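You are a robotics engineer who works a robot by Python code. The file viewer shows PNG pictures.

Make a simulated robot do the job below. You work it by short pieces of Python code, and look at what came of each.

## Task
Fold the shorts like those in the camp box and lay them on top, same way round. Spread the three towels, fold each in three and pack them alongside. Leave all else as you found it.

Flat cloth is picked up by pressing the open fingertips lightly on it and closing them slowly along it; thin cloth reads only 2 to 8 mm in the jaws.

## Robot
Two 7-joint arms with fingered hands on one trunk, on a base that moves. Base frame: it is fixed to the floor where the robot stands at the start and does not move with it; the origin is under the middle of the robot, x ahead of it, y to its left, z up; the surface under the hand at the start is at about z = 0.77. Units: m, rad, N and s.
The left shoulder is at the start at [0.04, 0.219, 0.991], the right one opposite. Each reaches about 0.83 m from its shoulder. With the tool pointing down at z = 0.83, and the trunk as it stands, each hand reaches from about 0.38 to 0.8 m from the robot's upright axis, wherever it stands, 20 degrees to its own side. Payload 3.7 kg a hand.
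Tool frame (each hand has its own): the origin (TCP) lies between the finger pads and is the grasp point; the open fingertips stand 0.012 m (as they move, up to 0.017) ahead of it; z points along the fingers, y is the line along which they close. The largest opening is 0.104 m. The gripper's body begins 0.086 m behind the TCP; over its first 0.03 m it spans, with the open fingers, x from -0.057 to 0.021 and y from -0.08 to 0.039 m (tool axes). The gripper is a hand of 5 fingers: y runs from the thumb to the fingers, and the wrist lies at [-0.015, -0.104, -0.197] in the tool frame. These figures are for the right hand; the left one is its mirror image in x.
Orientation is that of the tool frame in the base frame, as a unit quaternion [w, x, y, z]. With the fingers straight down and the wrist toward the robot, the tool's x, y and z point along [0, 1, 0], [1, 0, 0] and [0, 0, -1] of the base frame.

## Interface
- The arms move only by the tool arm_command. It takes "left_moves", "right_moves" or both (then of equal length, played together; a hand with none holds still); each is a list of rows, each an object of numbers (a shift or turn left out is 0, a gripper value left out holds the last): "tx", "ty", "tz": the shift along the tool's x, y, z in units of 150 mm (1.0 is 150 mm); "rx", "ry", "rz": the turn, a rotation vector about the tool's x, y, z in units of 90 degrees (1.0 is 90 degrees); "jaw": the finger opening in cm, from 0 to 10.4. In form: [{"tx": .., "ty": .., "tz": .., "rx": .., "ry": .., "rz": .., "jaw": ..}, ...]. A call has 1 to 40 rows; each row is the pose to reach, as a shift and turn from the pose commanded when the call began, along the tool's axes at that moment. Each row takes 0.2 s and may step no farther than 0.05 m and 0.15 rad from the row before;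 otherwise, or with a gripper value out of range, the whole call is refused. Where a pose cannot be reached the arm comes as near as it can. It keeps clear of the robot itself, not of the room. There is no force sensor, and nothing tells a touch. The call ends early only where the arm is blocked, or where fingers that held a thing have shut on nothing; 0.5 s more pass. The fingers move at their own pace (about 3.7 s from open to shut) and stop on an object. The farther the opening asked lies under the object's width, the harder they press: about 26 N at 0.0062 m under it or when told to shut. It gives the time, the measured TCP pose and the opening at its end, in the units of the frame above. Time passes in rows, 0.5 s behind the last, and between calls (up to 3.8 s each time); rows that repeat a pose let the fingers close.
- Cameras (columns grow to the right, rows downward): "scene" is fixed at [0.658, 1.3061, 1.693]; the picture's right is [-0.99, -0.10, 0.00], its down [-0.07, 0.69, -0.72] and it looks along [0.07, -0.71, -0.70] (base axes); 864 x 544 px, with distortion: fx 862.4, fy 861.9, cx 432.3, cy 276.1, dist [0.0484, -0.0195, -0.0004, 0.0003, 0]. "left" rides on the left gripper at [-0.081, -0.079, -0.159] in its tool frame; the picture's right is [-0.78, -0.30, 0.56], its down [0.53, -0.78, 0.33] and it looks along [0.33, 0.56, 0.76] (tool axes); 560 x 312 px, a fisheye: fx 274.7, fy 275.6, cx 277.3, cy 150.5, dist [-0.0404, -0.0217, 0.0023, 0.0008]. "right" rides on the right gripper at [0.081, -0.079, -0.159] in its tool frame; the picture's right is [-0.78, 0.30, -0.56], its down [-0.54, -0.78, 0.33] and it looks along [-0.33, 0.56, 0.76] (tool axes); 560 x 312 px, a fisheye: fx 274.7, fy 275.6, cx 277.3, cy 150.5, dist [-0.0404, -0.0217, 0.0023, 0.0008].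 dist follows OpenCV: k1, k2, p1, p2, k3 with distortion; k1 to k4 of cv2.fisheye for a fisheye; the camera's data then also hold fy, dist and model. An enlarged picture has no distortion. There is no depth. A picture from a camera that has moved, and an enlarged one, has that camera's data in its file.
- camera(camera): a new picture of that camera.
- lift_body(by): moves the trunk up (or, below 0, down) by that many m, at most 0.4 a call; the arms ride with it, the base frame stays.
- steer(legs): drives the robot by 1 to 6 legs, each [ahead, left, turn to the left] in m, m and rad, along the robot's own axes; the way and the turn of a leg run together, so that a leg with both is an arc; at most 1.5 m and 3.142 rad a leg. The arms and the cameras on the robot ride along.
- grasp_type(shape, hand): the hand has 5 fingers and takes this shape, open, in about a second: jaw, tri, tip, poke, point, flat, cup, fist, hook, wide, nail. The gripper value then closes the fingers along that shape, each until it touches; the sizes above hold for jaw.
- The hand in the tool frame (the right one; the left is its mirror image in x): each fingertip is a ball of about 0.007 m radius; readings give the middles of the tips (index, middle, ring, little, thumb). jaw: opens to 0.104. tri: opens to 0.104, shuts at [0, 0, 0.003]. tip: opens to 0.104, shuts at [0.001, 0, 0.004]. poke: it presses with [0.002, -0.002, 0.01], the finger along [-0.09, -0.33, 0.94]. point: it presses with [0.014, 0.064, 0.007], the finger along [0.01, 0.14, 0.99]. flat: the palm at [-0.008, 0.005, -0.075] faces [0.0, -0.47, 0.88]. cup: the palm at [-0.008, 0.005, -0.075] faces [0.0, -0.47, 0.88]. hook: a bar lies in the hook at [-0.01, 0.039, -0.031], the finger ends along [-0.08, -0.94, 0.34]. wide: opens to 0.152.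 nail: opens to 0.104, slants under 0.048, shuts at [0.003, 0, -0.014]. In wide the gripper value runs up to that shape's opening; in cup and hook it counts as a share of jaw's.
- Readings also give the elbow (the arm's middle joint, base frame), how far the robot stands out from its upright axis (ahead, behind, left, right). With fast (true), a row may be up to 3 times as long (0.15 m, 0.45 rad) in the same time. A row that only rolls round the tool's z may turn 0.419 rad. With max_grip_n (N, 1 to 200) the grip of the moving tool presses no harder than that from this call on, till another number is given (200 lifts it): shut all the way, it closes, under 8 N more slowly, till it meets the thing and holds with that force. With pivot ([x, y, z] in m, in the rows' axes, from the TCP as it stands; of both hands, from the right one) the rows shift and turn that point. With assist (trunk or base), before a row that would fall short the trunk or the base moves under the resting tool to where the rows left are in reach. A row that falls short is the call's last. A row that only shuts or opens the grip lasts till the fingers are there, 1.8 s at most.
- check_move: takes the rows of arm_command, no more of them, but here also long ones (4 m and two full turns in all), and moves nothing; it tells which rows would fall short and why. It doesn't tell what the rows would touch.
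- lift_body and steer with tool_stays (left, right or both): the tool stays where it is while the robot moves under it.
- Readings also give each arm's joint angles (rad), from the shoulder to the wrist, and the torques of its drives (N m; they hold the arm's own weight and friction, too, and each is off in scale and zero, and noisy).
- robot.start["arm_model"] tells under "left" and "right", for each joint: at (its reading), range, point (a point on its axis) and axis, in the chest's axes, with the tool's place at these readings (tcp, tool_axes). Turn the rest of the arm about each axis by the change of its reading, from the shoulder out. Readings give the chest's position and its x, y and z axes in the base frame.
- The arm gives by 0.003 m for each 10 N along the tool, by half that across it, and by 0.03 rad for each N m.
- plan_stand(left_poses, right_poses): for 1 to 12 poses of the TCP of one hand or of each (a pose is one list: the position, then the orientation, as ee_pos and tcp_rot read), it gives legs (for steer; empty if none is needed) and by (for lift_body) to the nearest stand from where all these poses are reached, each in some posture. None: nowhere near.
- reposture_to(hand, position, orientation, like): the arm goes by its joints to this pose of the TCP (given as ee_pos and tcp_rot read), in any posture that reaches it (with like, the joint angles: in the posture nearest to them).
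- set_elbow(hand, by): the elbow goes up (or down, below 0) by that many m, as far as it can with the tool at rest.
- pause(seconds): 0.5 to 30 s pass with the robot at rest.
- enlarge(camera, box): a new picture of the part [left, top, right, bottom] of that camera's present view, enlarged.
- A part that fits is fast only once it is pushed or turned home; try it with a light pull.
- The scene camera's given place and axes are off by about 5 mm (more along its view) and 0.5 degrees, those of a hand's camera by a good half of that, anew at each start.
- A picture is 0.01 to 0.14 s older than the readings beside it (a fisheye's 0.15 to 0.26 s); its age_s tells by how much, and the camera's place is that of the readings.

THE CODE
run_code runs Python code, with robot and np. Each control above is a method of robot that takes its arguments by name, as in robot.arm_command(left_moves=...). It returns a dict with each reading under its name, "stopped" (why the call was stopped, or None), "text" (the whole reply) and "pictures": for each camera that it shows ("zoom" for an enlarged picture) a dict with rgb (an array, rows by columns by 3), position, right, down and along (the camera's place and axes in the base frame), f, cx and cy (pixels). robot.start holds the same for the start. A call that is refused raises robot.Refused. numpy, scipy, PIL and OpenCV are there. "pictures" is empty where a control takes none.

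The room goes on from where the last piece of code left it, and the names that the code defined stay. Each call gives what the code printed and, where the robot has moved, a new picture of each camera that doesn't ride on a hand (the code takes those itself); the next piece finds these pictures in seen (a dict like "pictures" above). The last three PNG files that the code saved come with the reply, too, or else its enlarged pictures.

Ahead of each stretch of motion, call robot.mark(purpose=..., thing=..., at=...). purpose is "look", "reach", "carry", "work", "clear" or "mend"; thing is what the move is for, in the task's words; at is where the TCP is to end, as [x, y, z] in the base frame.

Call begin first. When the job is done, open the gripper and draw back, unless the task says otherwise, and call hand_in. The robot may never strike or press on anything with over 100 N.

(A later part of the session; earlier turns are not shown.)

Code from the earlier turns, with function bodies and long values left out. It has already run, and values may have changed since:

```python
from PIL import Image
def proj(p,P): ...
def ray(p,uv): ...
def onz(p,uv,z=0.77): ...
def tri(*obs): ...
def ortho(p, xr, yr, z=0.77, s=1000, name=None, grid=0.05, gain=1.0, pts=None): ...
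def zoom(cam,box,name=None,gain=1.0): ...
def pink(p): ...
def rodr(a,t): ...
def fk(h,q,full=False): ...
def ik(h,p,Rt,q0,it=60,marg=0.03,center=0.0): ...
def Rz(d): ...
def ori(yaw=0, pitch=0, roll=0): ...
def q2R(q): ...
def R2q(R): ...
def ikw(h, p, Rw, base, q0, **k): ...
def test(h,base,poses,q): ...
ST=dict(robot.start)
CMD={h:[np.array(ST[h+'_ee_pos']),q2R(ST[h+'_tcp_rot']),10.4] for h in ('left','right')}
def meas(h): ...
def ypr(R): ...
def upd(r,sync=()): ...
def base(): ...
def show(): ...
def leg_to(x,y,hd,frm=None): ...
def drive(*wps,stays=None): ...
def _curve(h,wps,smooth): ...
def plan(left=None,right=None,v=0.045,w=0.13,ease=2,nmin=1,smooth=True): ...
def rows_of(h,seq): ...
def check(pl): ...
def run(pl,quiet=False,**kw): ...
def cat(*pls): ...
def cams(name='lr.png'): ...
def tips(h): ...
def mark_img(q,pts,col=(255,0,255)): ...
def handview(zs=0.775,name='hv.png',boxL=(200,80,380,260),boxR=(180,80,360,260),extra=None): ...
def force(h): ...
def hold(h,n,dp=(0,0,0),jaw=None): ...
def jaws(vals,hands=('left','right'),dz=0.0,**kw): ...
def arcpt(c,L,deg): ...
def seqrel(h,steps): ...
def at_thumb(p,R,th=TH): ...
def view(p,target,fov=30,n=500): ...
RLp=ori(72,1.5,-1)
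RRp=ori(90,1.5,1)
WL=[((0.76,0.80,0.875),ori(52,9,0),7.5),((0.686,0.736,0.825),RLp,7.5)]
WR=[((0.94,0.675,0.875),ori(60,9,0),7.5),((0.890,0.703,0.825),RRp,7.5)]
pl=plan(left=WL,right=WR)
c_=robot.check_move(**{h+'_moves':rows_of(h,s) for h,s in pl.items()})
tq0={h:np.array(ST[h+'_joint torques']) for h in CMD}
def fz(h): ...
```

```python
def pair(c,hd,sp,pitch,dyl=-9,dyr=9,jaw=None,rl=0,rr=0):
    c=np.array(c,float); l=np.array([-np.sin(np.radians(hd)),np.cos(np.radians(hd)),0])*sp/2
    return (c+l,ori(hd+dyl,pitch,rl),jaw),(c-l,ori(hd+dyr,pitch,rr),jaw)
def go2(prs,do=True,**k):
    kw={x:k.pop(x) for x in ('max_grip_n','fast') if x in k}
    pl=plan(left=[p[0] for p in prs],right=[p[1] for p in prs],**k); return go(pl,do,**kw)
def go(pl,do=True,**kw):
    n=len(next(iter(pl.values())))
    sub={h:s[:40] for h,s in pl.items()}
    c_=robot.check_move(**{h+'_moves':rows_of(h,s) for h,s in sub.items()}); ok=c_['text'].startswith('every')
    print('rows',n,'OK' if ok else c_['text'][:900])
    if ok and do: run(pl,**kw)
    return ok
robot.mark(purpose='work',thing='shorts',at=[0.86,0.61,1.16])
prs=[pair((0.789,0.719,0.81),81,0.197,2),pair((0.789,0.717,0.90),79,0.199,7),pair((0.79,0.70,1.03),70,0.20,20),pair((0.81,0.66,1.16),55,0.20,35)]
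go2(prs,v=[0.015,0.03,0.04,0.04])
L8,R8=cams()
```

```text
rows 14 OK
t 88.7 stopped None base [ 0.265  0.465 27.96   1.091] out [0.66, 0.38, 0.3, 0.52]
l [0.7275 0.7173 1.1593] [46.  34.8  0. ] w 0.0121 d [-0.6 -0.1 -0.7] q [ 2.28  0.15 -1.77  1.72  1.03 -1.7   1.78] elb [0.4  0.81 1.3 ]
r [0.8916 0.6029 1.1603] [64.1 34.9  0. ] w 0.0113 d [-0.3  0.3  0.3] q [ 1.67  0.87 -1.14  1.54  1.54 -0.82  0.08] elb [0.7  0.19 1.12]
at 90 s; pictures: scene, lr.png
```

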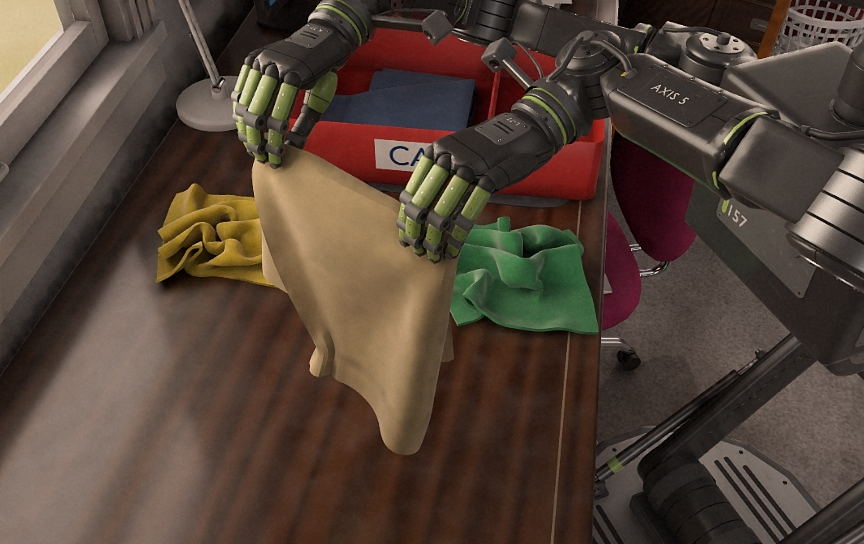

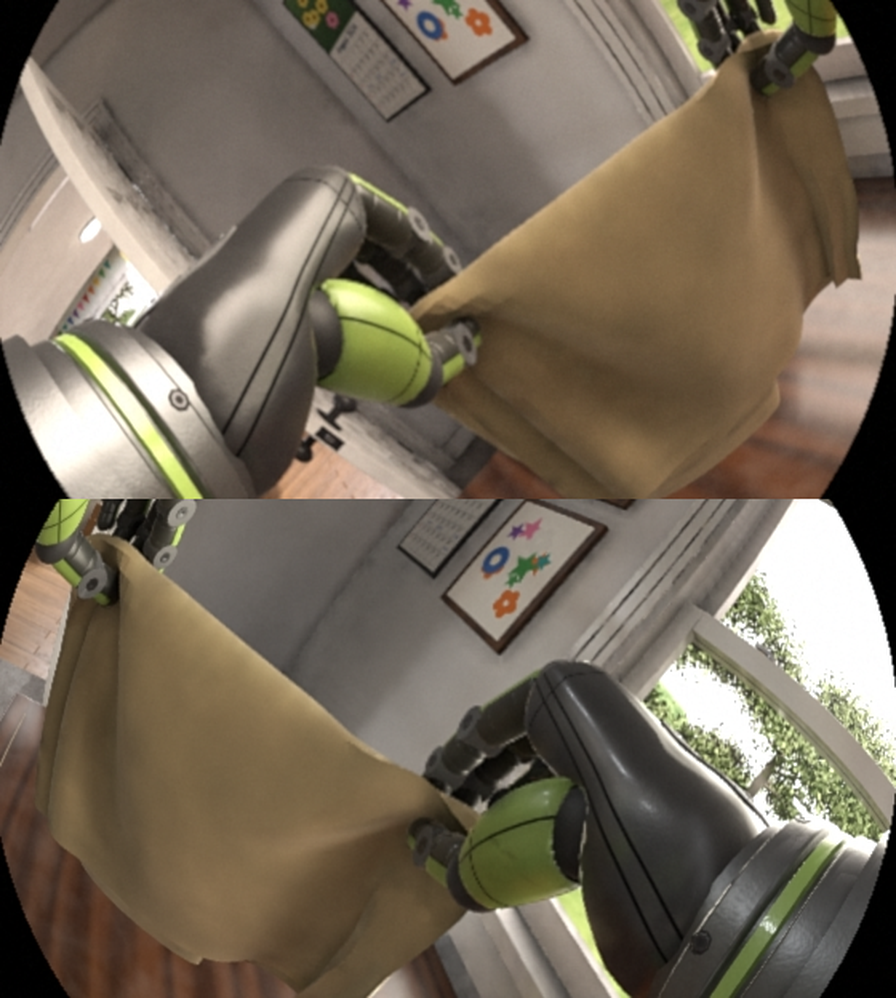

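```python
S8=seen['scene']
for z in (0.90,0.92,0.94): print(z,onz(S8,(403,453),z),onz(S8,(318,376),z))
print(tri((S8,(318,376)),(L8,(779/1.6,398/1.6))),tri((S8,(403,453)),(R8,(200/1.6,(963-499)/1.6))))
B4=(0.265,0.465,-20,1.091)
a=np.array(ST['left_joint angles']);b=np.array(ST['right_joint angles'])
seq=[pair((0.82,0.07,1.16),0,0.205,50,-14,0),pair((0.85,-0.015,1.16),-3,0.205,60,-20,-8),pair((0.86,-0.02,1.04),-3,0.205,70,-24,-12),pair((0.92,-0.02,1.035),-3,0.205,70,-28,-16),pair((0.94,-0.02,1.035),-3,0.205,70,-32,-18),pair((0.85,-0.02,0.93),-3,0.205,45,-20,-8),pair((0.755,-0.02,0.83),-3,0.205,8,-18,0)]
a=test('left',B4,[(str(i),p[0][0],p[0][1]) for i,p in enumerate(seq)],a)
b=test('right',B4,[(str(i),p[1][0],p[1][1]) for i,p in enumerate(seq)],b)
```

```text
0.9 [0.7446 0.7751 0.9   ] [0.8575 0.6791 0.9   ]
0.92 [0.7424 0.7885 0.92  ] [0.8525 0.695  0.92  ]
0.94 [0.7402 0.8019 0.94  ] [0.8475 0.7108 0.94  ]
(array([0.8674, 0.6524, 0.8673]), [0.0017, 0.0017]) (array([0.8207, 0.6926, 0.8109]), [0.0677, 0.0677])
l 0 err 0.000 0.00 [ 2.09 -0.04 -1.83  1.4   0.59 -1.42  1.73] elbow [0.63 0.53 1.24]
l 1 err 0.000 0.00 [ 1.88 -0.19 -1.79  1.03  0.24 -1.14  1.71] elbow [0.62 0.48 1.18]
l 2 err 0.000 0.00 [ 1.54 -0.18 -1.85  1.   -0.32 -1.16  1.99] elbow [0.64 0.48 1.08]
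l 3 err 0.000 0.00 [ 1.46 -0.19 -1.74  0.71 -0.54 -0.85  2.11] elbow [0.64 0.48 1.06]
l 4 err 0.000 0.00 [ 1.43 -0.19 -1.64  0.59 -0.74 -0.68  2.23] elbow [0.63 0.48 1.05]
l 5 err 0.000 0.00 [ 1.31 -0.23 -1.49  0.91 -0.15 -1.08  1.55] elbow [0.62 0.47 1.02]
l 6 err 0.001 0.00 [ 1.38 -0.37 -1.57  0.75  0.65 -1.19  1.29] elbow [0.6  0.43 1.04]
r 0 err 0.000 0.00 [ 1.53  0.94 -1.12  1.42  1.25 -0.47  0.21] elbow [ 0.33 -0.06  1.09]
r 1 err 0.000 0.00 [ 1.42  0.87 -1.02  1.21  0.89 -0.26  0.4 ] elbow [ 0.35 -0.05  1.07]
r 2 err 0.000 0.00 [ 0.87  0.62 -0.43  1.18  0.2  -0.01  0.55] elbow [0.37 0.01 0.94]
r 3 err 0.000 0.00 [ 1.03  0.39 -0.36  0.84  0.09  0.07  0.43] elbow [0.43 0.05 0.95]
r 4 err 0.000 0.00 [ 1.1   0.3  -0.28  0.69  0.04  0.12  0.36] elbow [0.46 0.07 0.97]
r 5 err 0.000 0.00 [ 1.19  0.85 -1.21  1.11  0.7  -0.11  0.62] elbow [ 0.34 -0.04  1.01]
r 6 err 0.000 0.00 [ 1.56  0.9  -1.86  1.05  1.94 -0.55 -0.31] elbow [ 0.35 -0.05  1.08]
at 90 s; pictures: none, as the robot has not moved
```

```python
z8=zoom('scene',[200,120,520,470],'z1.png',1.4)
a8=zoom('left',[330,120,560,312]); b8=zoom('right',[0,150,300,312])
va=view(a8,(0.83,0.69,0.98),90,560); vb=view(b8,(0.79,0.70,0.98),90,560)
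Image.fromarray(np.clip(np.hstack([va['rgb'],vb['rgb']])*1.3,0,255).astype(np.uint8)).save('z2.png')
```

```text
at 91 s; pictures: z1.png, z2.png
```

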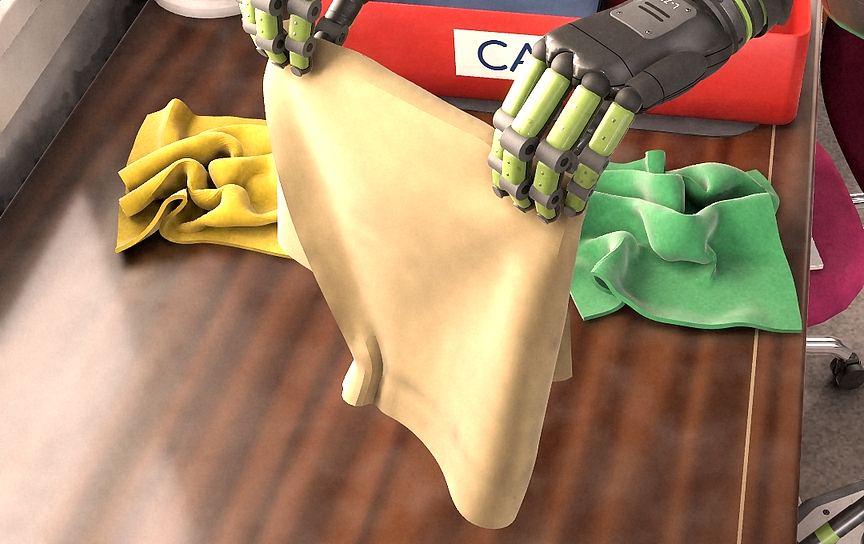

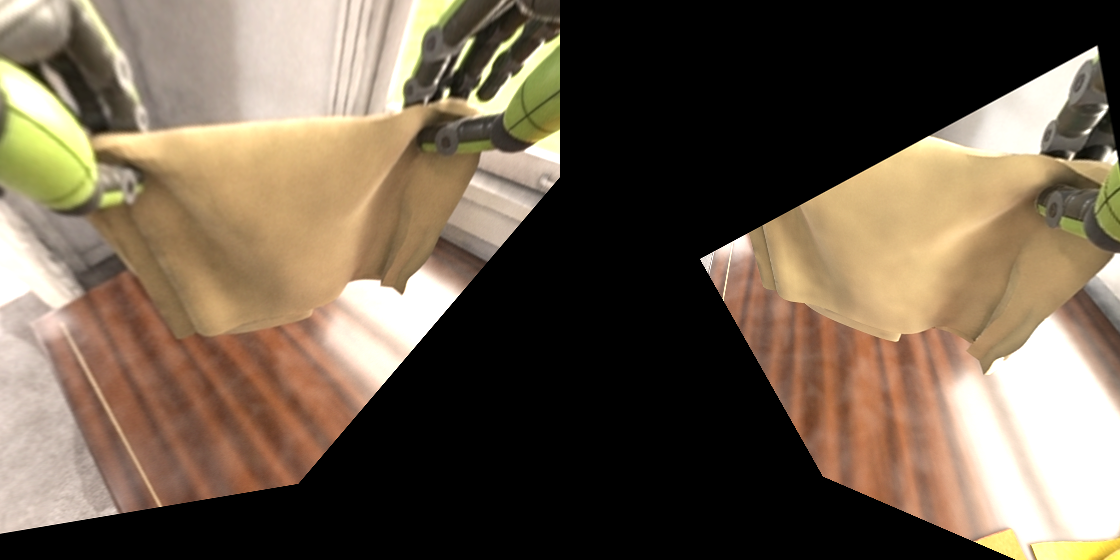

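```python
print('waist outer',tri((va,(312,316)),(vb,(899-560,341))),tri((va,(312,316)),(vb,(899-560,341)),(z8,(346,400))))
print('hem outer',tri((va,(403,294)),(vb,(986-560,374))))
print('hem inner',tri((va,(179,339)),(vb,(763-560,288)),(z8,(571,379))))
```

```text
waist outer (array([0.8705, 0.6587, 0.8728]), [0.0036, 0.0036]) (array([0.8751, 0.6601, 0.8688]), [0.0029, 0.0058, 0.0055])
hem outer (array([0.9094, 0.5668, 0.9778]), [0.0049, 0.0049])
hem inner (array([0.7006, 0.7103, 0.9785]), [0.0038, 0.0037, 0.0001])
at 91 s; pictures: none, as the robot has not moved
```

```python
robot.mark(purpose='carry',thing='shorts',at=[0.755,-0.12,0.83])
go2([pair((0.845,0.62,1.21),45,0.203,45,-12,4)])
r=drive((0.268,0.462,-20)); show()
L9,R9=cams()
```

```text
rows 5 OK
t 92.3 stopped None base [ 0.265  0.464 27.96   1.091] out [0.65, 0.38, 0.3, 0.55]
l [0.7725 0.6916 1.2103] [33.2 45.   0.1] w 0.0122 d [-0.7 -0.2  0.3] q [ 2.29  0.14 -1.76  1.67  0.84 -1.49  1.68] elb [0.39 0.81 1.3 ]
r [0.9159 0.5487 1.2106] [49.2 45.  -0.1] w 0.0113 d [-0.9  0.5  0.6] q [ 1.72  1.   -1.16  1.69  1.18 -0.76  0.47] elb [0.68 0.15 1.13]
t 95.4 stopped None base [  0.269   0.46  -21.028   1.091] out [0.65, 0.38, 0.3, 0.55]
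l [0.7748 0.2269 1.2097] [-15.7  44.9   0.2] w 0.0121 d [0. 0. 0.] q [ 2.29  0.14 -1.76  1.67  0.84 -1.49  1.68] elb [0.62 0.59 1.3 ]
r [0.7608 0.0246 1.2106] [ 0.2 44.8 -0.2] w 0.0112 d [0. 0. 0.] q [ 1.72  1.   -1.16  1.68  1.18 -0.76  0.47] elb [ 0.31 -0.06  1.13]
at 97 s; pictures: scene, lr.png
```

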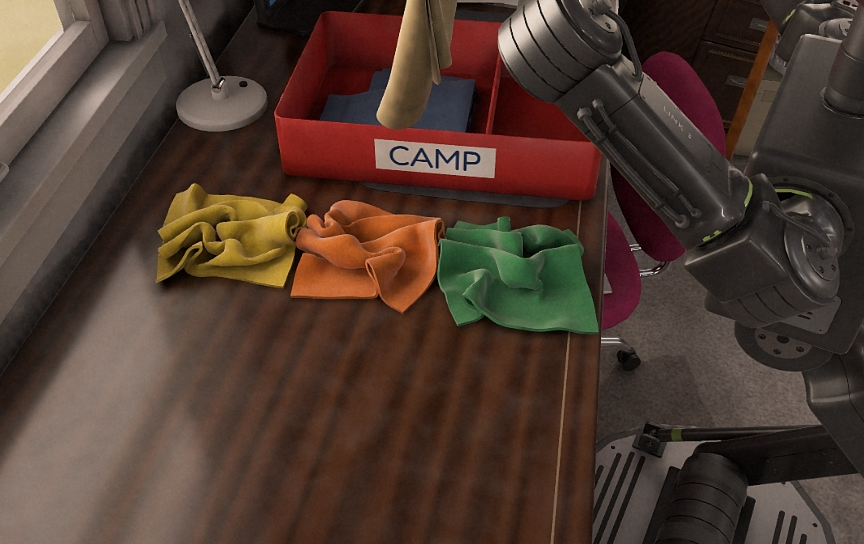

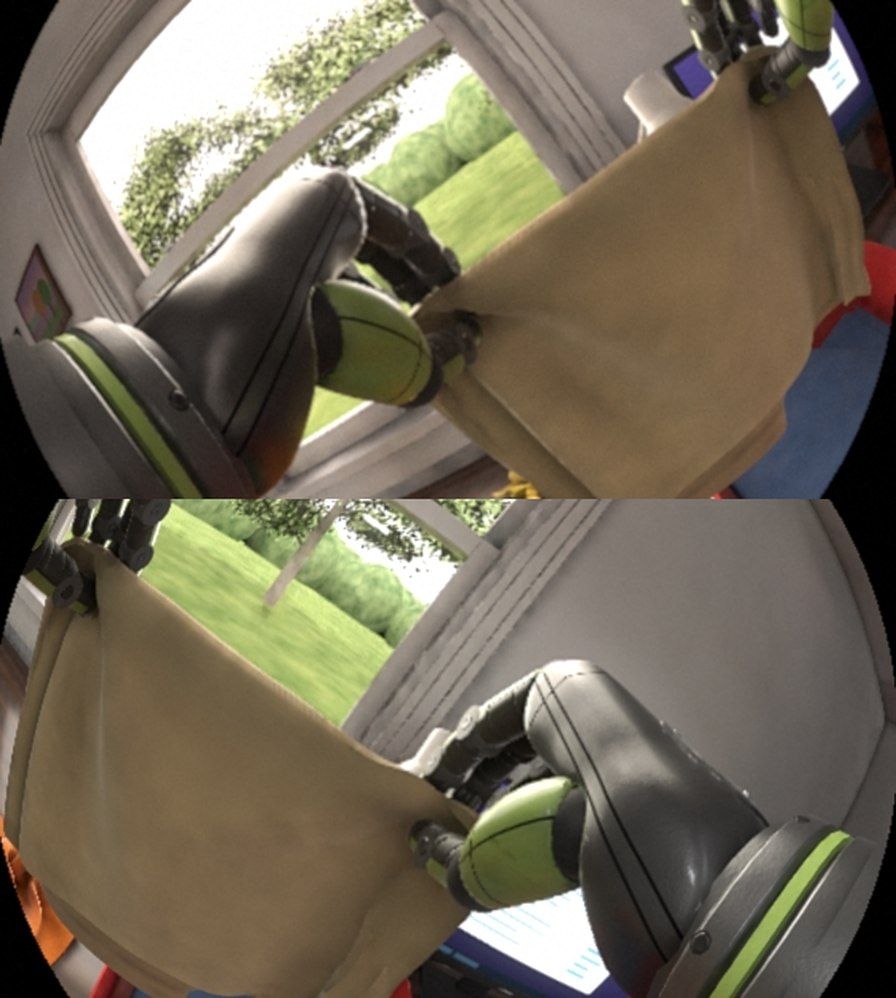

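```python
print([onz(seen['scene'],(397,127),z) for z in (0.9,0.92,0.94)])
prs=[pair((0.83,0.01,1.205),-3,0.204,55,-16,-3),pair((0.862,-0.026,1.17),-3,0.205,62,-19,-7),pair((0.872,-0.026,1.10),-3,0.205,68,-22,-10)]
go2(prs,v=[0.035,0.03,0.025])
L9,R9=cams()
z9=zoom('scene',[270,0,520,160],'z1.png',1.6)
```

```text
[array([0.8321, 0.1648, 0.9   ]), array([0.8277, 0.1935, 0.92  ]), array([0.8233, 0.2223, 0.94  ])]
rows 11 OK
t 100.1 stopped None base [  0.27    0.459 -21.028   1.096] out [0.79, 0.38, 0.28, 0.49]
l [0.8767 0.0742 1.0989] [-24.9  67.8   0.2] w 0.0121 d [-0.7 -2.2 -1.1] q [ 1.56 -0.16 -1.62  1.01 -0.3  -1.13  1.75] elb [0.65 0.48 1.09]
r [ 0.8668 -0.1289  1.0986] [-12.9  67.8  -0.1] w 0.009 d [ 0.2 -0.5 -1.4] q [ 1.09  0.69 -0.64  1.14  0.68 -0.08  0.26] elb [ 0.37 -0.02  0.99]
at 102 s; pictures: scene, lr.png, z1.png
```

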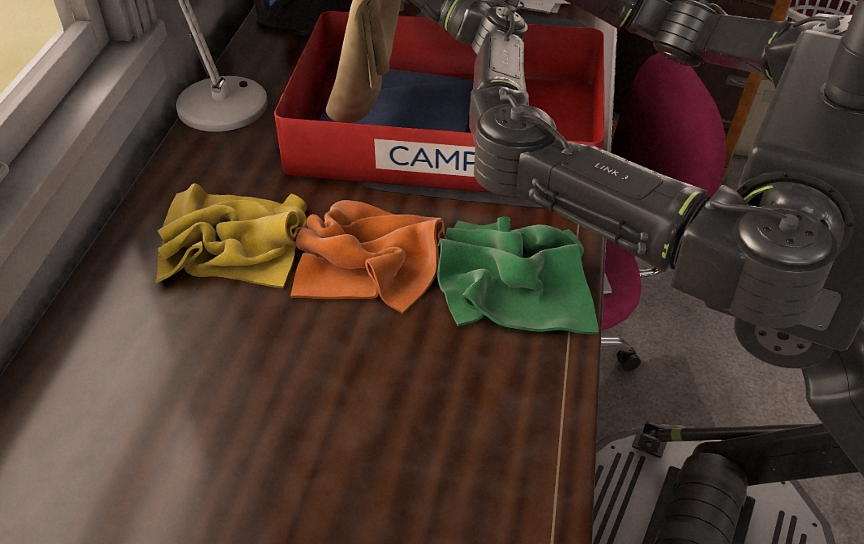

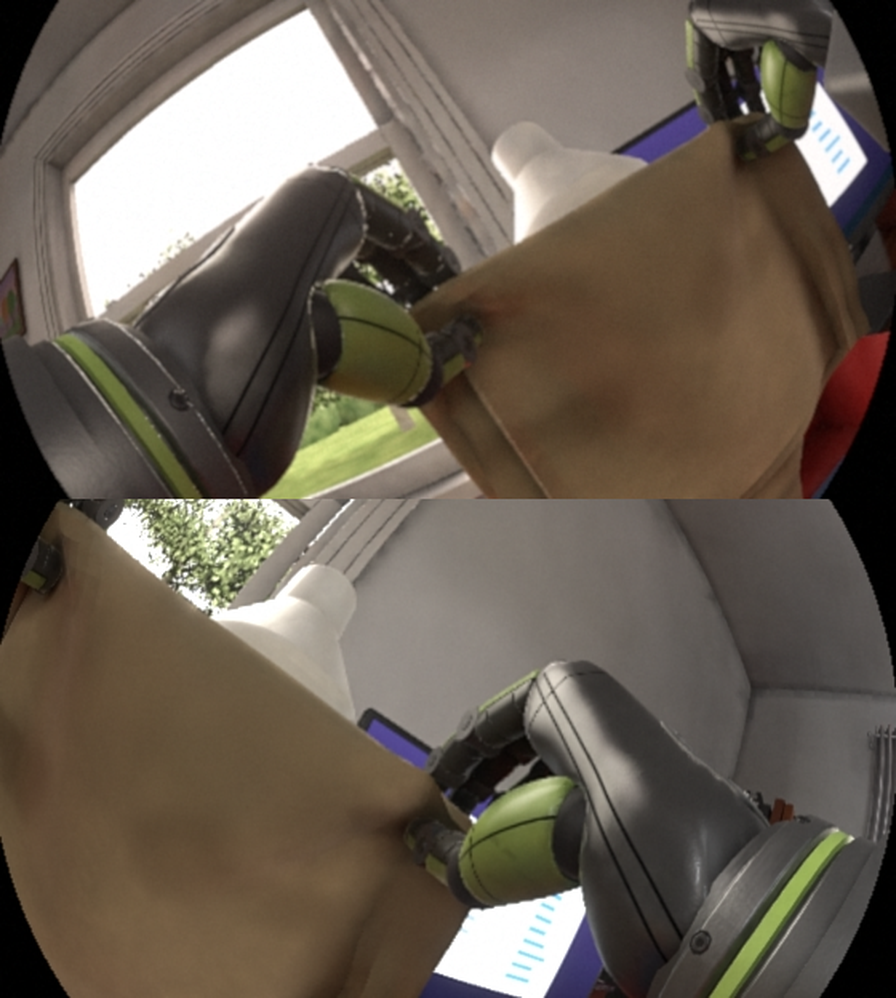

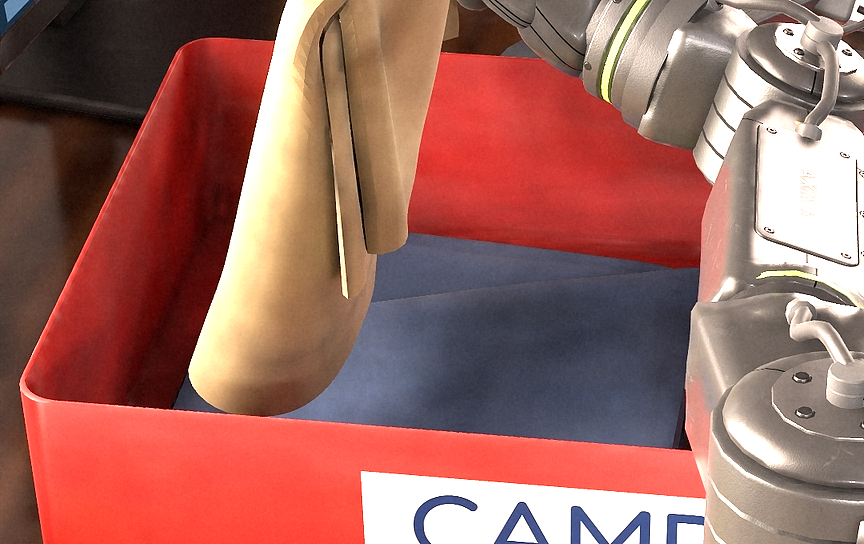

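```python
for z in (0.81,0.83,0.85,0.87): print(z,onz(z9,(190,375),z),onz(z9,(262,414),z),onz(z9,(368,300),z))
for z in (0.91,0.93,0.95): print(z,onz(z9,(346,298),z),onz(z9,(370,253),z))
a9=zoom('left',[330,120,560,312]); b9=zoom('right',[0,150,400,312])
va=view(a9,(0.92,-0.02,0.88),80,560); vb=view(b9,(0.92,-0.02,0.88),80,560)
Image.fromarray(np.clip(np.hstack([va['rgb'],vb['rgb']])*1.5,0,255).astype(np.uint8)).save('z2.png')
print('lamp top',tri((L9,(520/1.6,138/1.6)),(R9,(335/1.6,(580-499)/1.6))))
```

```text
0.81 [ 0.9903 -0.0024  0.81  ] [0.9458 0.0296 0.81  ] [ 0.9069 -0.0849  0.81  ]
0.83 [0.9828 0.0272 0.83  ] [0.9393 0.0585 0.83  ] [ 0.9012 -0.0534  0.83  ]
0.85 [0.9752 0.0569 0.85  ] [0.9328 0.0874 0.85  ] [ 0.8956 -0.0219  0.85  ]
0.87 [0.9677 0.0865 0.87  ] [0.9263 0.1163 0.87  ] [0.89   0.0096 0.87  ]
0.91 [0.8897 0.0719 0.91  ] [0.8841 0.0298 0.91  ]
0.93 [0.8837 0.1035 0.93  ] [0.8783 0.0624 0.93  ]
0.95 [0.8778 0.135  0.95  ] [0.8726 0.095  0.95  ]
lamp top (array([ 1.0128, -0.0534,  1.2113]), [0.0015, 0.0015])
at 102 s; pictures: z2.png
```

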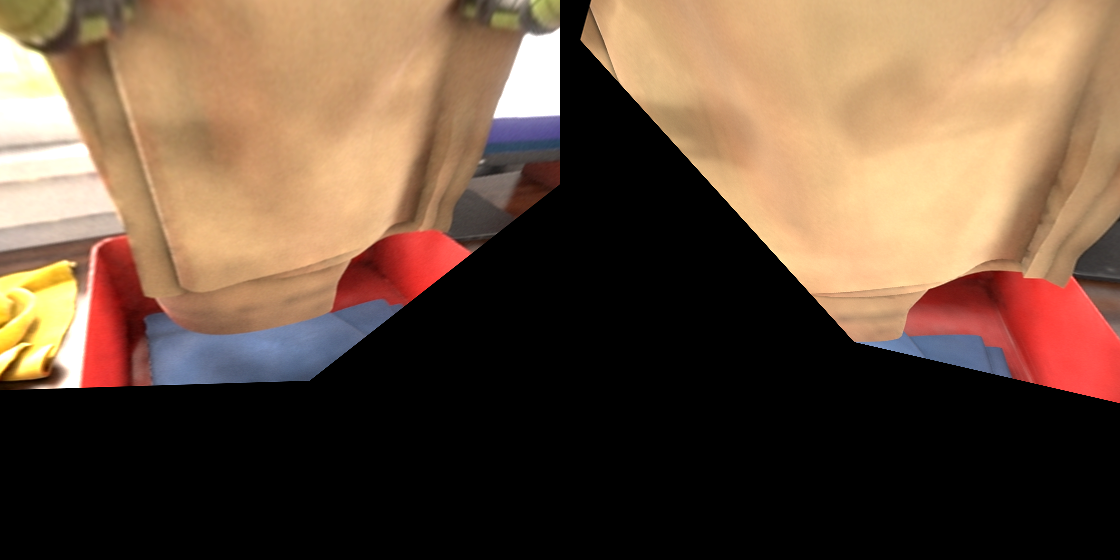

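```python
print('waist outer',tri((va,(332,312)),(vb,(903-560,338))))
print('hem outer',tri((va,(450,228)),(vb,(1062-560,287))))
print('hem inner',tri((va,(146,295)),(z9,(346,298))))
print('tube left',tri((va,(157,303)),(z9,(250,413))))
print('blue waist inner',onz(va,(147,316),0.798),'outer',onz(va,(330,313),0.798))
```

```text
waist outer (array([ 0.8969, -0.0756,  0.8306]), [0.0053, 0.0053])
hem outer (array([ 0.8453, -0.1424,  0.948 ]), [0.0054, 0.0054])
hem inner (array([0.885 , 0.0977, 0.9267]), [0.0003, 0.0003])
tube left (array([0.9395, 0.0991, 0.8642]), [0.0063, 0.0063])
blue waist inner [1.0086 0.1178 0.798 ] outer [ 0.9307 -0.0909  0.798 ]
at 102 s; pictures: none, as the robot has not moved
```

```python
prs=[pair((0.895,-0.029,1.070),-3,0.205,69,-26,-12),pair((0.928,-0.031,1.058),-3,0.205,70,-31,-15)]
go2(prs,v=0.018)
L9,R9=cams()
z9=zoom('scene',[270,0,520,160],'z1.png',1.6)
```

```text
rows 6 OK
t 103.6 stopped None base [  0.271   0.459 -21.028   1.096] out [0.84, 0.38, 0.28, 0.42]
l [0.9333 0.0692 1.0568] [-33.7  69.7   0. ] w 0.0121 d [-0.1 -2.2 -1.2] q [ 1.46 -0.15 -1.63  0.74 -0.59 -0.78  2.06] elb [0.65 0.48 1.06]
r [ 0.9227 -0.1339  1.0564] [-18.   69.8  -0.2] w 0.0086 d [ 0.1 -0.5 -1.6] q [ 1.13  0.44 -0.57  0.78  0.57  0.1   0.14] elb [0.43 0.03 0.99]
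at 105 s; pictures: scene, lr.png, z1.png
```

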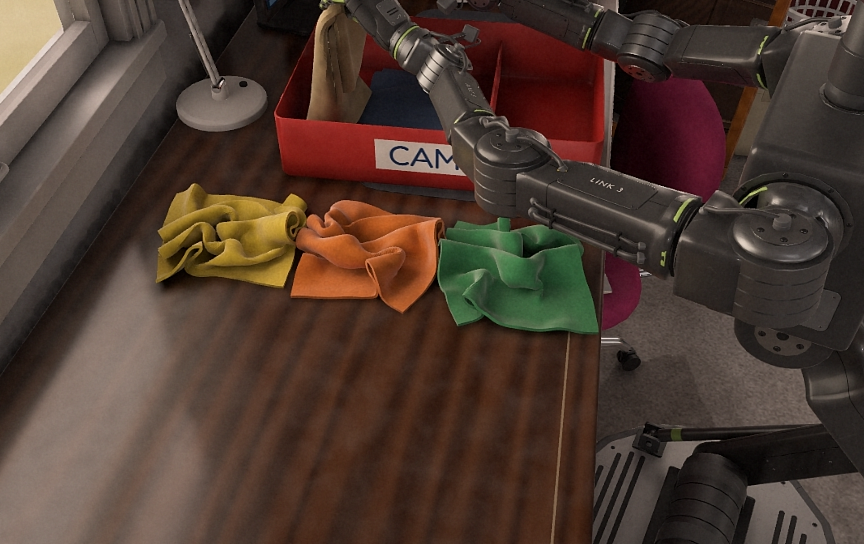

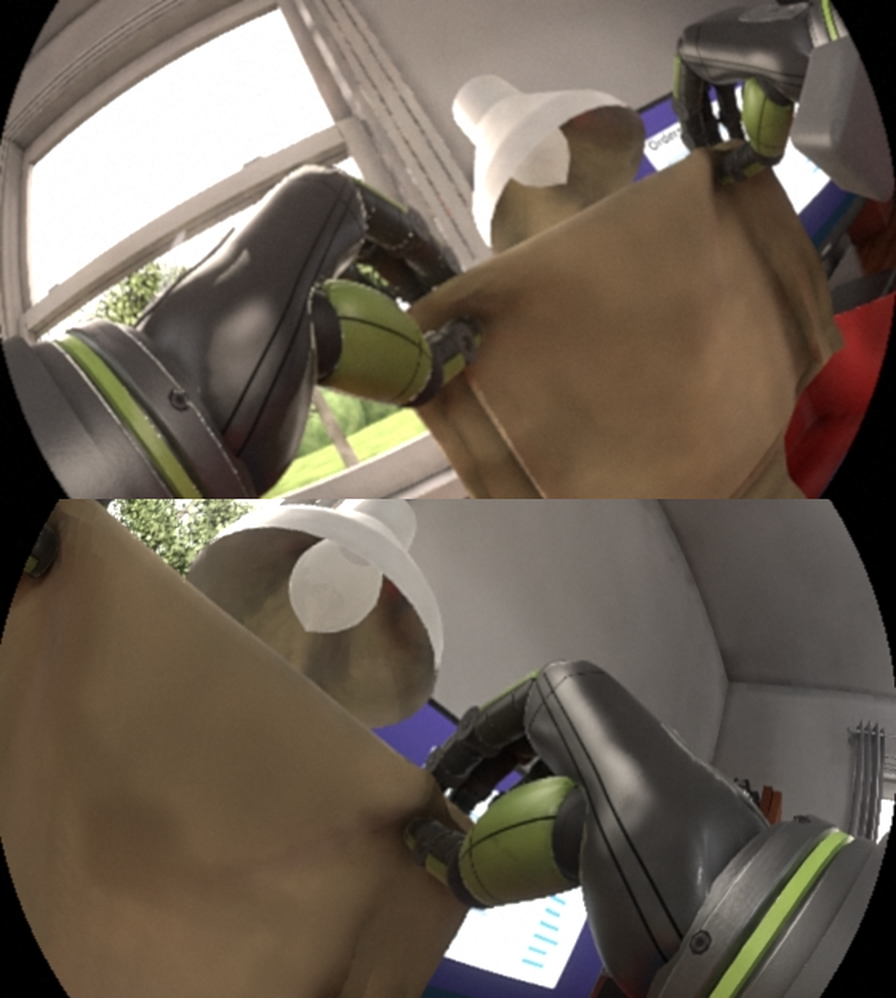

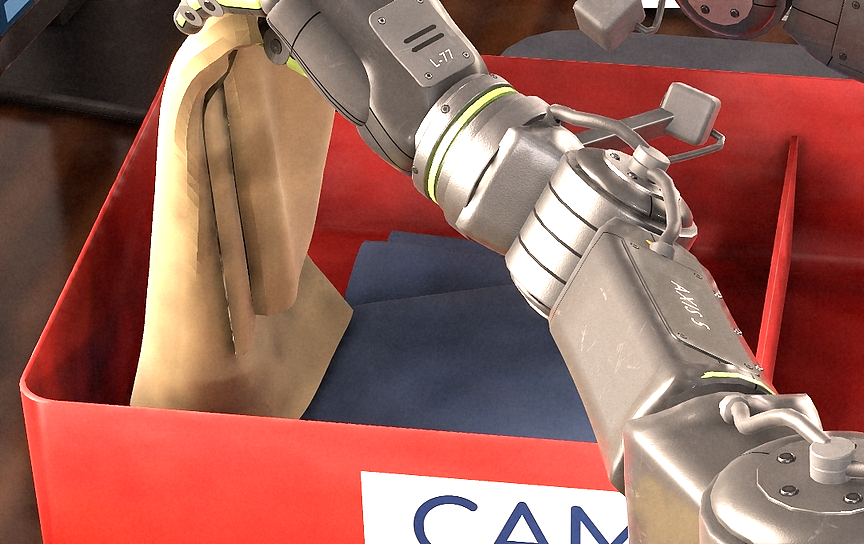

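```python
print(onz(z9,(353,310),0.80))
prs=[pair((0.938,-0.036,1.083),-3,0.205,71,-34,-17)]
go2(prs,v=0.018,ease=0)
L9,R9=cams()
z9=zoom('scene',[270,0,520,160],'z1.png',1.6)
```

```text
[ 0.9165 -0.0897  0.8   ]
rows 2 OK
t 106.0 stopped None base [  0.27    0.459 -21.028   1.096] out [0.86, 0.38, 0.28, 0.4]
l [0.9426 0.063  1.0818] [-37.1  70.8   0.3] w 0.0121 d [-0.8 -3.4 -1.2] q [ 1.5  -0.17 -1.62  0.66 -0.66 -0.66  2.15] elb [0.65 0.48 1.07]
r [ 0.9335 -0.139   1.0811] [-19.9  71.   -0.2] w 0.0086 d [ 0.9 -0.6 -1.9] q [ 1.2   0.39 -0.53  0.7   0.55  0.1   0.1 ] elb [0.45 0.04 1.  ]
at 108 s; pictures: scene, lr.png, z1.png
```

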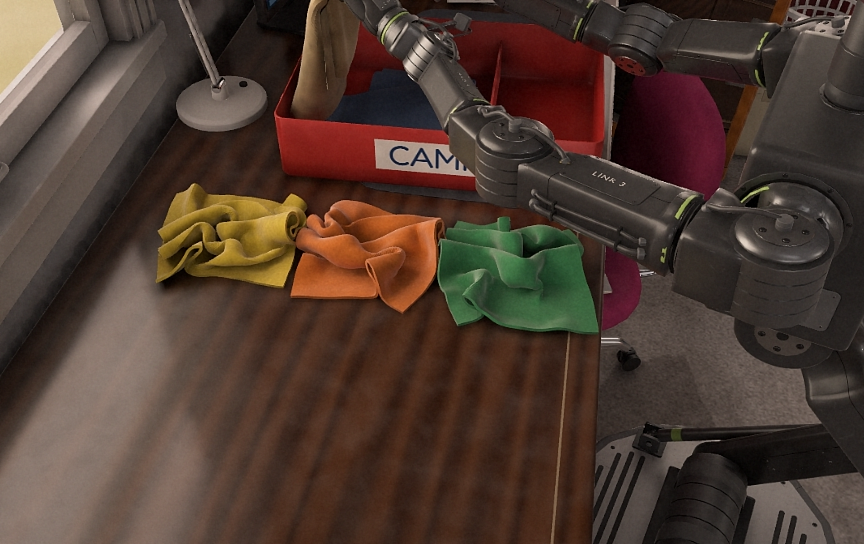

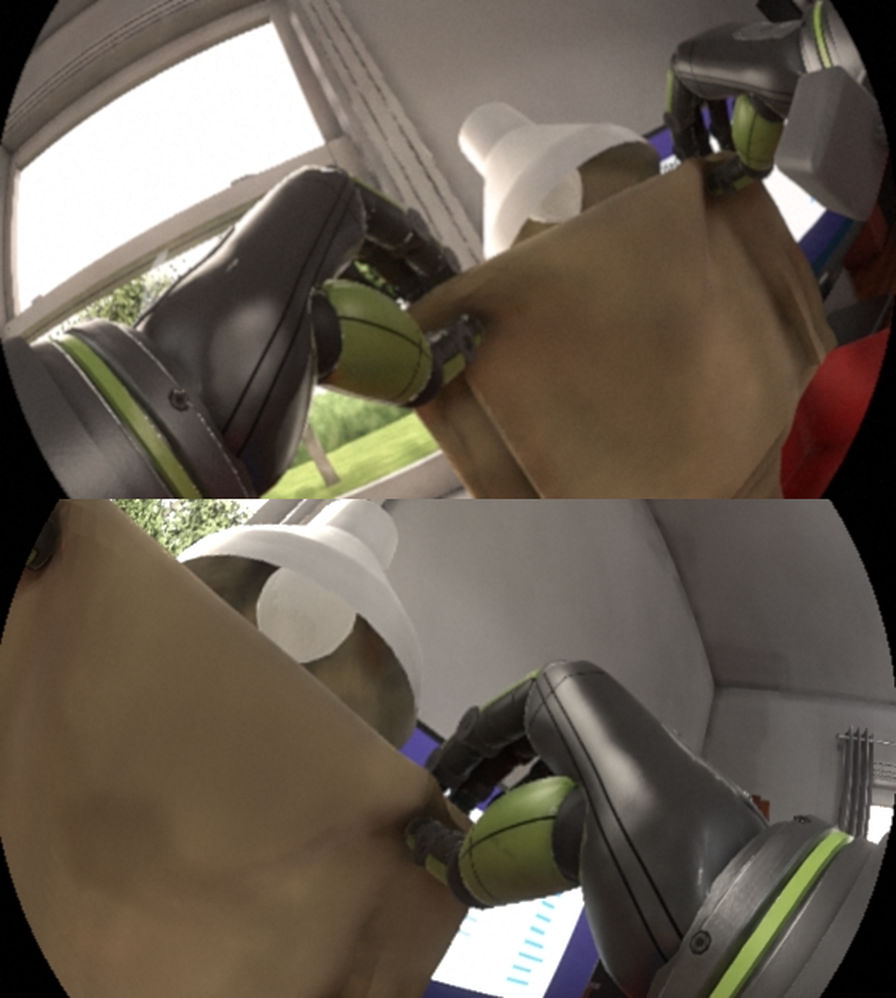

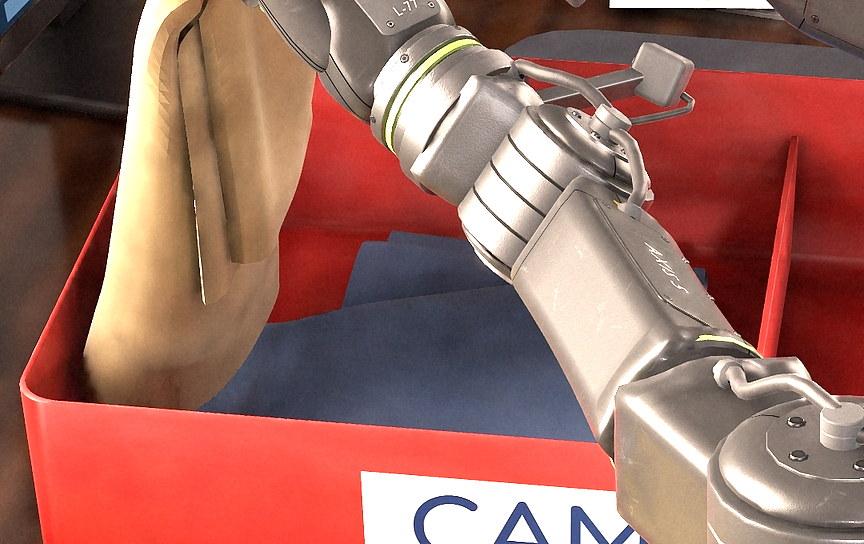

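```python
prs=[pair((0.932,-0.034,1.058),-3,0.205,68,-31,-15),pair((0.910,-0.030,1.02),-3,0.204,60,-26,-11),pair((0.885,-0.027,0.975),-3,0.203,50,-22,-7)]
go2(prs,v=0.018,ease=1)
L9,R9=cams()
z9=zoom('scene',[270,0,520,160],'z1.png',1.6)
```

```text
rows 8 OK
t 113.1 stopped None base [  0.27    0.458 -21.028   1.096] out [0.81, 0.38, 0.28, 0.49]
l [0.8908 0.0737 0.9762] [-25.   50.1  -0. ] w 0.0119 d [ 0.5 -0.7  1.2] q [ 1.4  -0.19 -1.54  0.88 -0.15 -1.    1.62] elb [0.64 0.47 1.05]
r [ 0.8802 -0.1283  0.9753] [-9.9 49.9 -0. ] w 0.0077 d [0.5 0.1 0.3] q [ 1.33  0.76 -1.34  0.97  0.86 -0.    0.53] elb [ 0.38 -0.03  1.04]
at 114 s; pictures: scene, lr.png, z1.png
```

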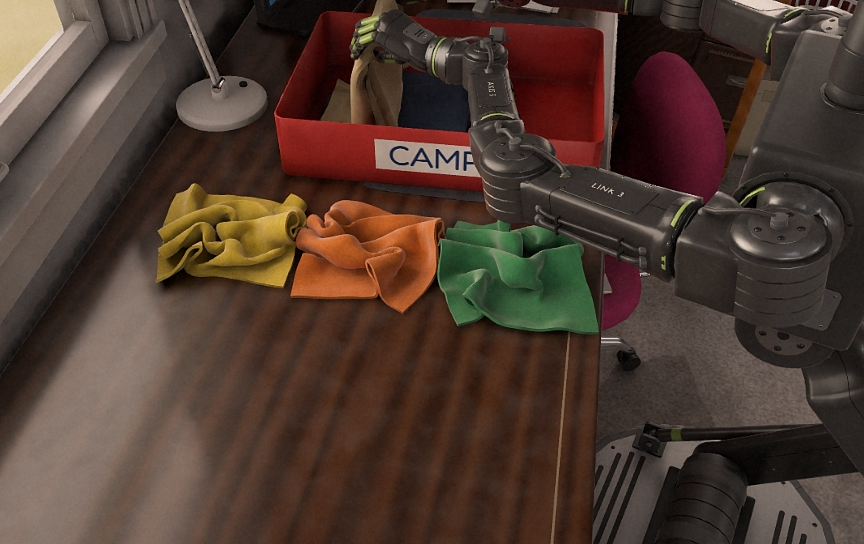

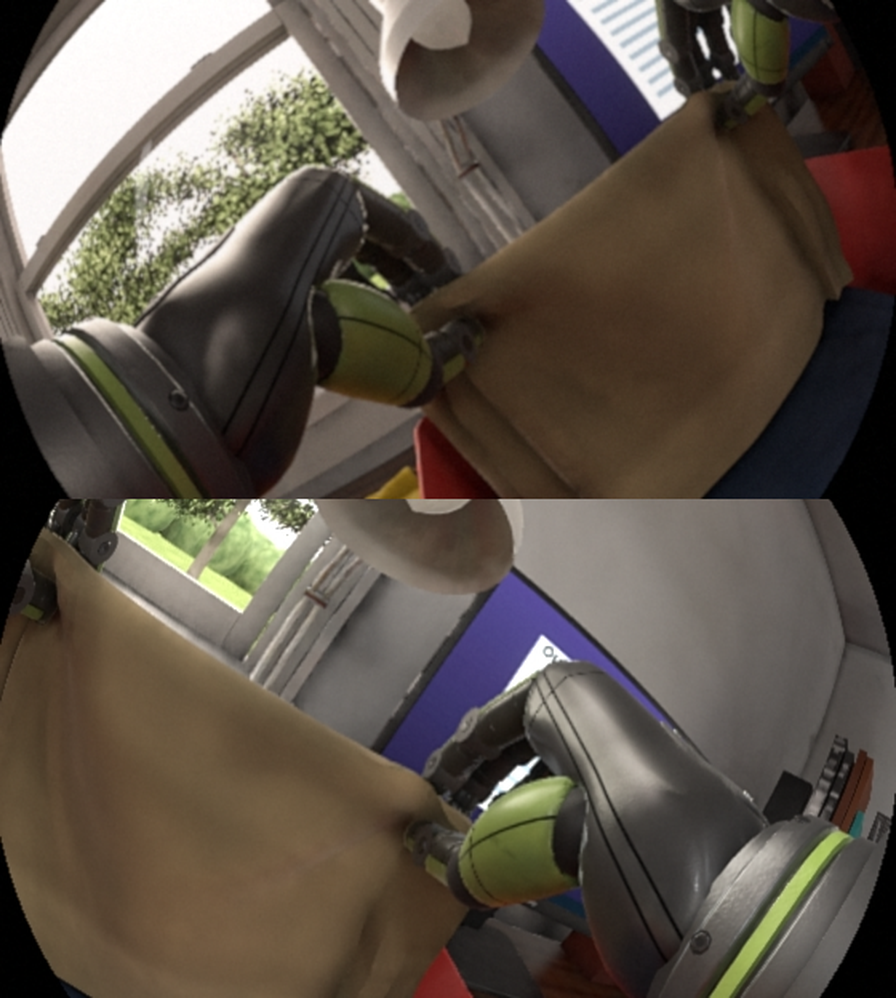

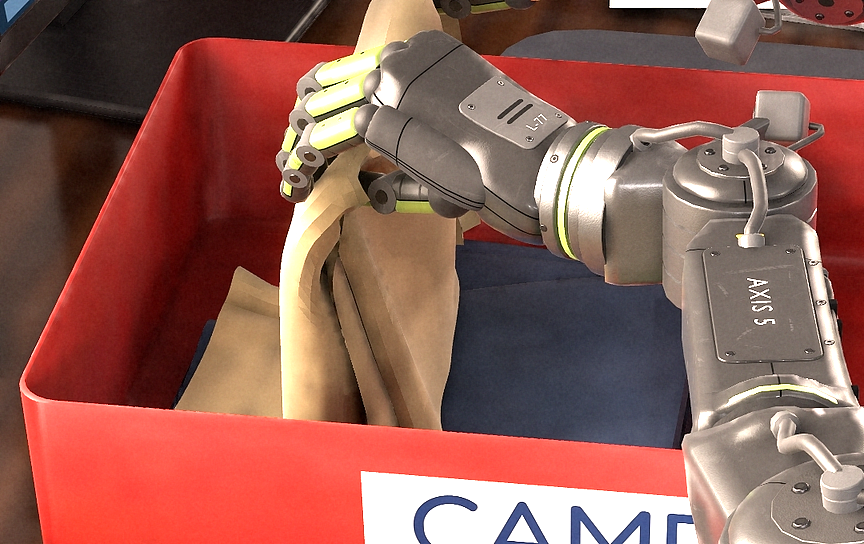

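```python
print('waistband',onz(z9,(238,268),0.815),onz(z9,(176,408),0.805))
a9=zoom('left',[330,120,560,312]); b9=zoom('right',[0,150,400,312])
va=view(a9,(0.87,-0.02,0.82),95,560); vb=view(b9,(0.87,-0.02,0.82),95,560)
Image.fromarray(np.clip(np.hstack([va['rgb'],vb['rgb']])*2,0,255).astype(np.uint8)).save('z2.png')
prs=[pair((0.905,-0.027,0.985),-3,0.203,54,-25,-9),pair((0.922,-0.027,0.975),-3,0.203,57,-28,-11)]
go2(prs,v=0.018,ease=1)
a9=zoom('left',[330,120,560,312]); b9=zoom('right',[0,150,400,312])
va=view(a9,(0.89,-0.02,0.82),95,560); vb=view(b9,(0.89,-0.02,0.82),95,560)
Image.fromarray(np.clip(np.hstack([va['rgb'],vb['rgb']])*2,0,255).astype(np.uint8)).save('z3.png')
z9=zoom('scene',[270,0,520,160],'z1.png',1.6)
```

```text
waistband [ 0.9821 -0.102   0.815 ] [0.9936 0.0215 0.805 ]
rows 4 OK
t 114.9 stopped None base [  0.27    0.459 -21.028   1.096] out [0.84, 0.38, 0.28, 0.45]
l [0.928  0.0736 0.9757] [-31.   57.1   0.2] w 0.0119 d [ 0.7 -0.8  0.7] q [ 1.38 -0.17 -1.58  0.74 -0.39 -0.77  1.83] elb [0.64 0.48 1.04]
r [ 0.9165 -0.1277  0.9746] [-13.9  57.1   0.1] w 0.0077 d [-0.2  0.7 -0.4] q [ 1.17  0.55 -0.94  0.77  0.7   0.05  0.34] elb [0.42 0.01 1.  ]
at 115 s; pictures: scene, z2.png, z3.png, z1.png
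```

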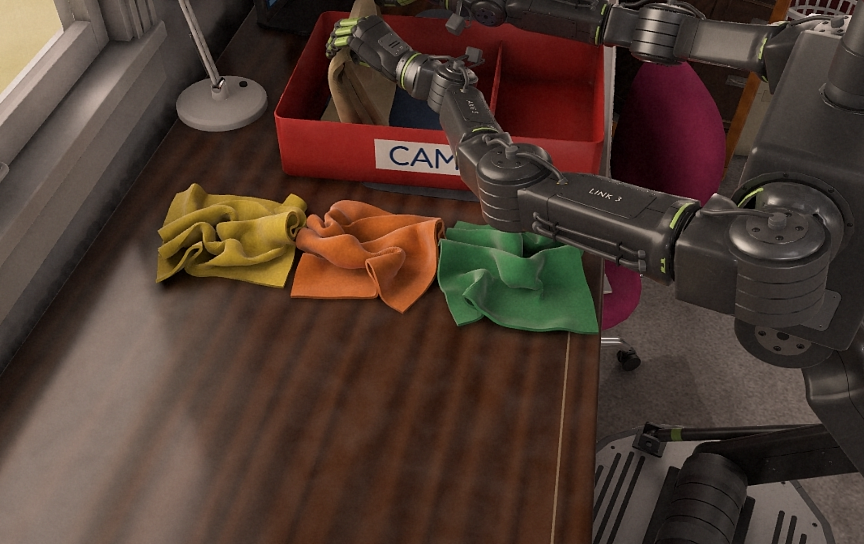

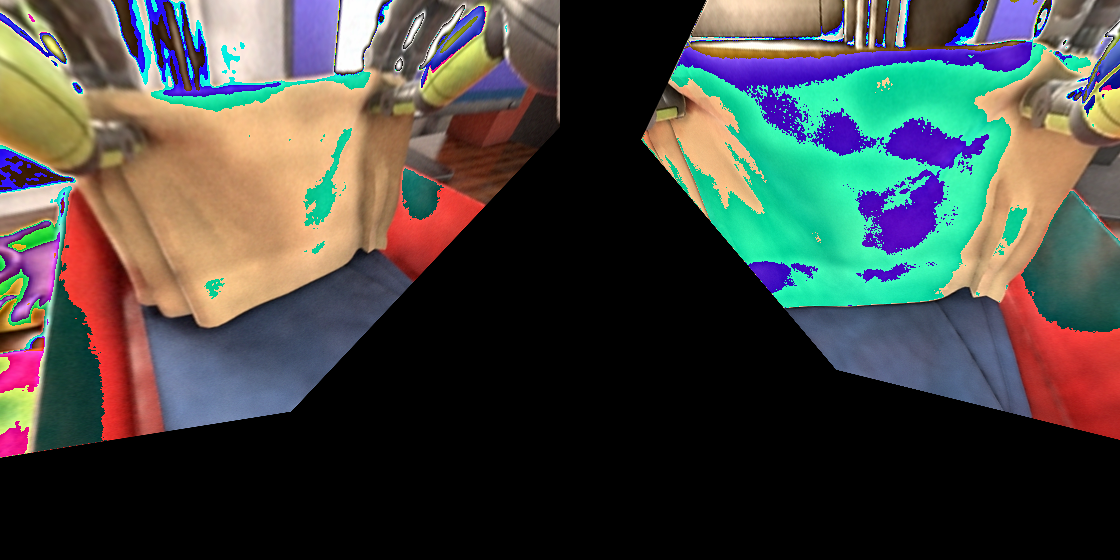

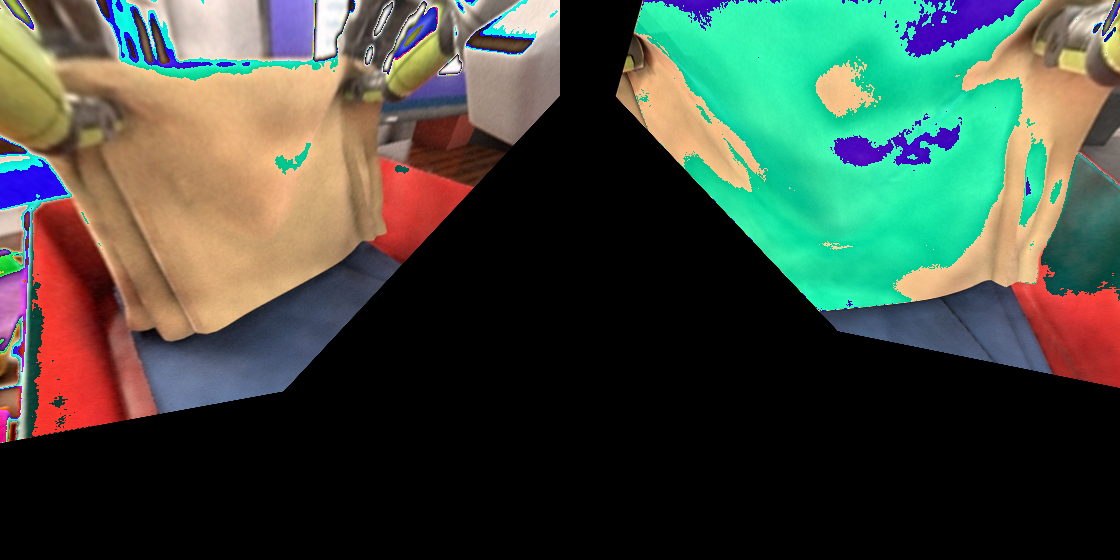

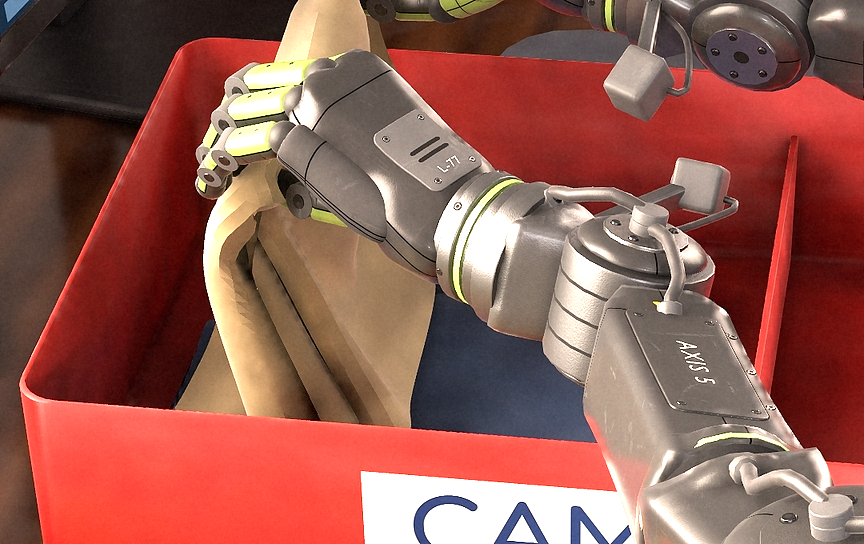

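```python
prs=[pair((0.893,-0.027,0.966),-3,0.203,50,-23,-8),pair((0.857,-0.026,0.940),-3,0.202,40,-21,-5),pair((0.822,-0.025,0.902),-3,0.201,28,-20,-2),pair((0.79,-0.024,0.865),-3,0.20,17,-20,0),pair((0.760,-0.024,0.835),-3,0.20,8,-20,0)]
go2(prs,v=0.02,ease=1)
L9,R9=cams()
z9=zoom('scene',[270,0,520,160],'z1.png',1.6)
```

```text
rows 12 OK
t 118.2 stopped None base [  0.269   0.459 -21.028   1.096] out [0.72, 0.38, 0.29, 0.5]
l [0.7655 0.0753 0.8365] [-23.    8.    0.1] w 0.0101 d [ 0.3 -0.6  1.5] q [ 1.35 -0.35 -1.48  0.77  0.58 -1.2   1.24] elb [0.6  0.43 1.04]
r [ 0.7552 -0.1227  0.8375] [-3.1  8.1 -0.3] w 0.0065 d [0.4 1.2 2.5] q [ 1.87  0.72 -2.56  1.06 -0.32  0.34  2.38] elb [ 0.38 -0.03  1.16]
at 118 s; pictures: scene, lr.png, z1.png
```

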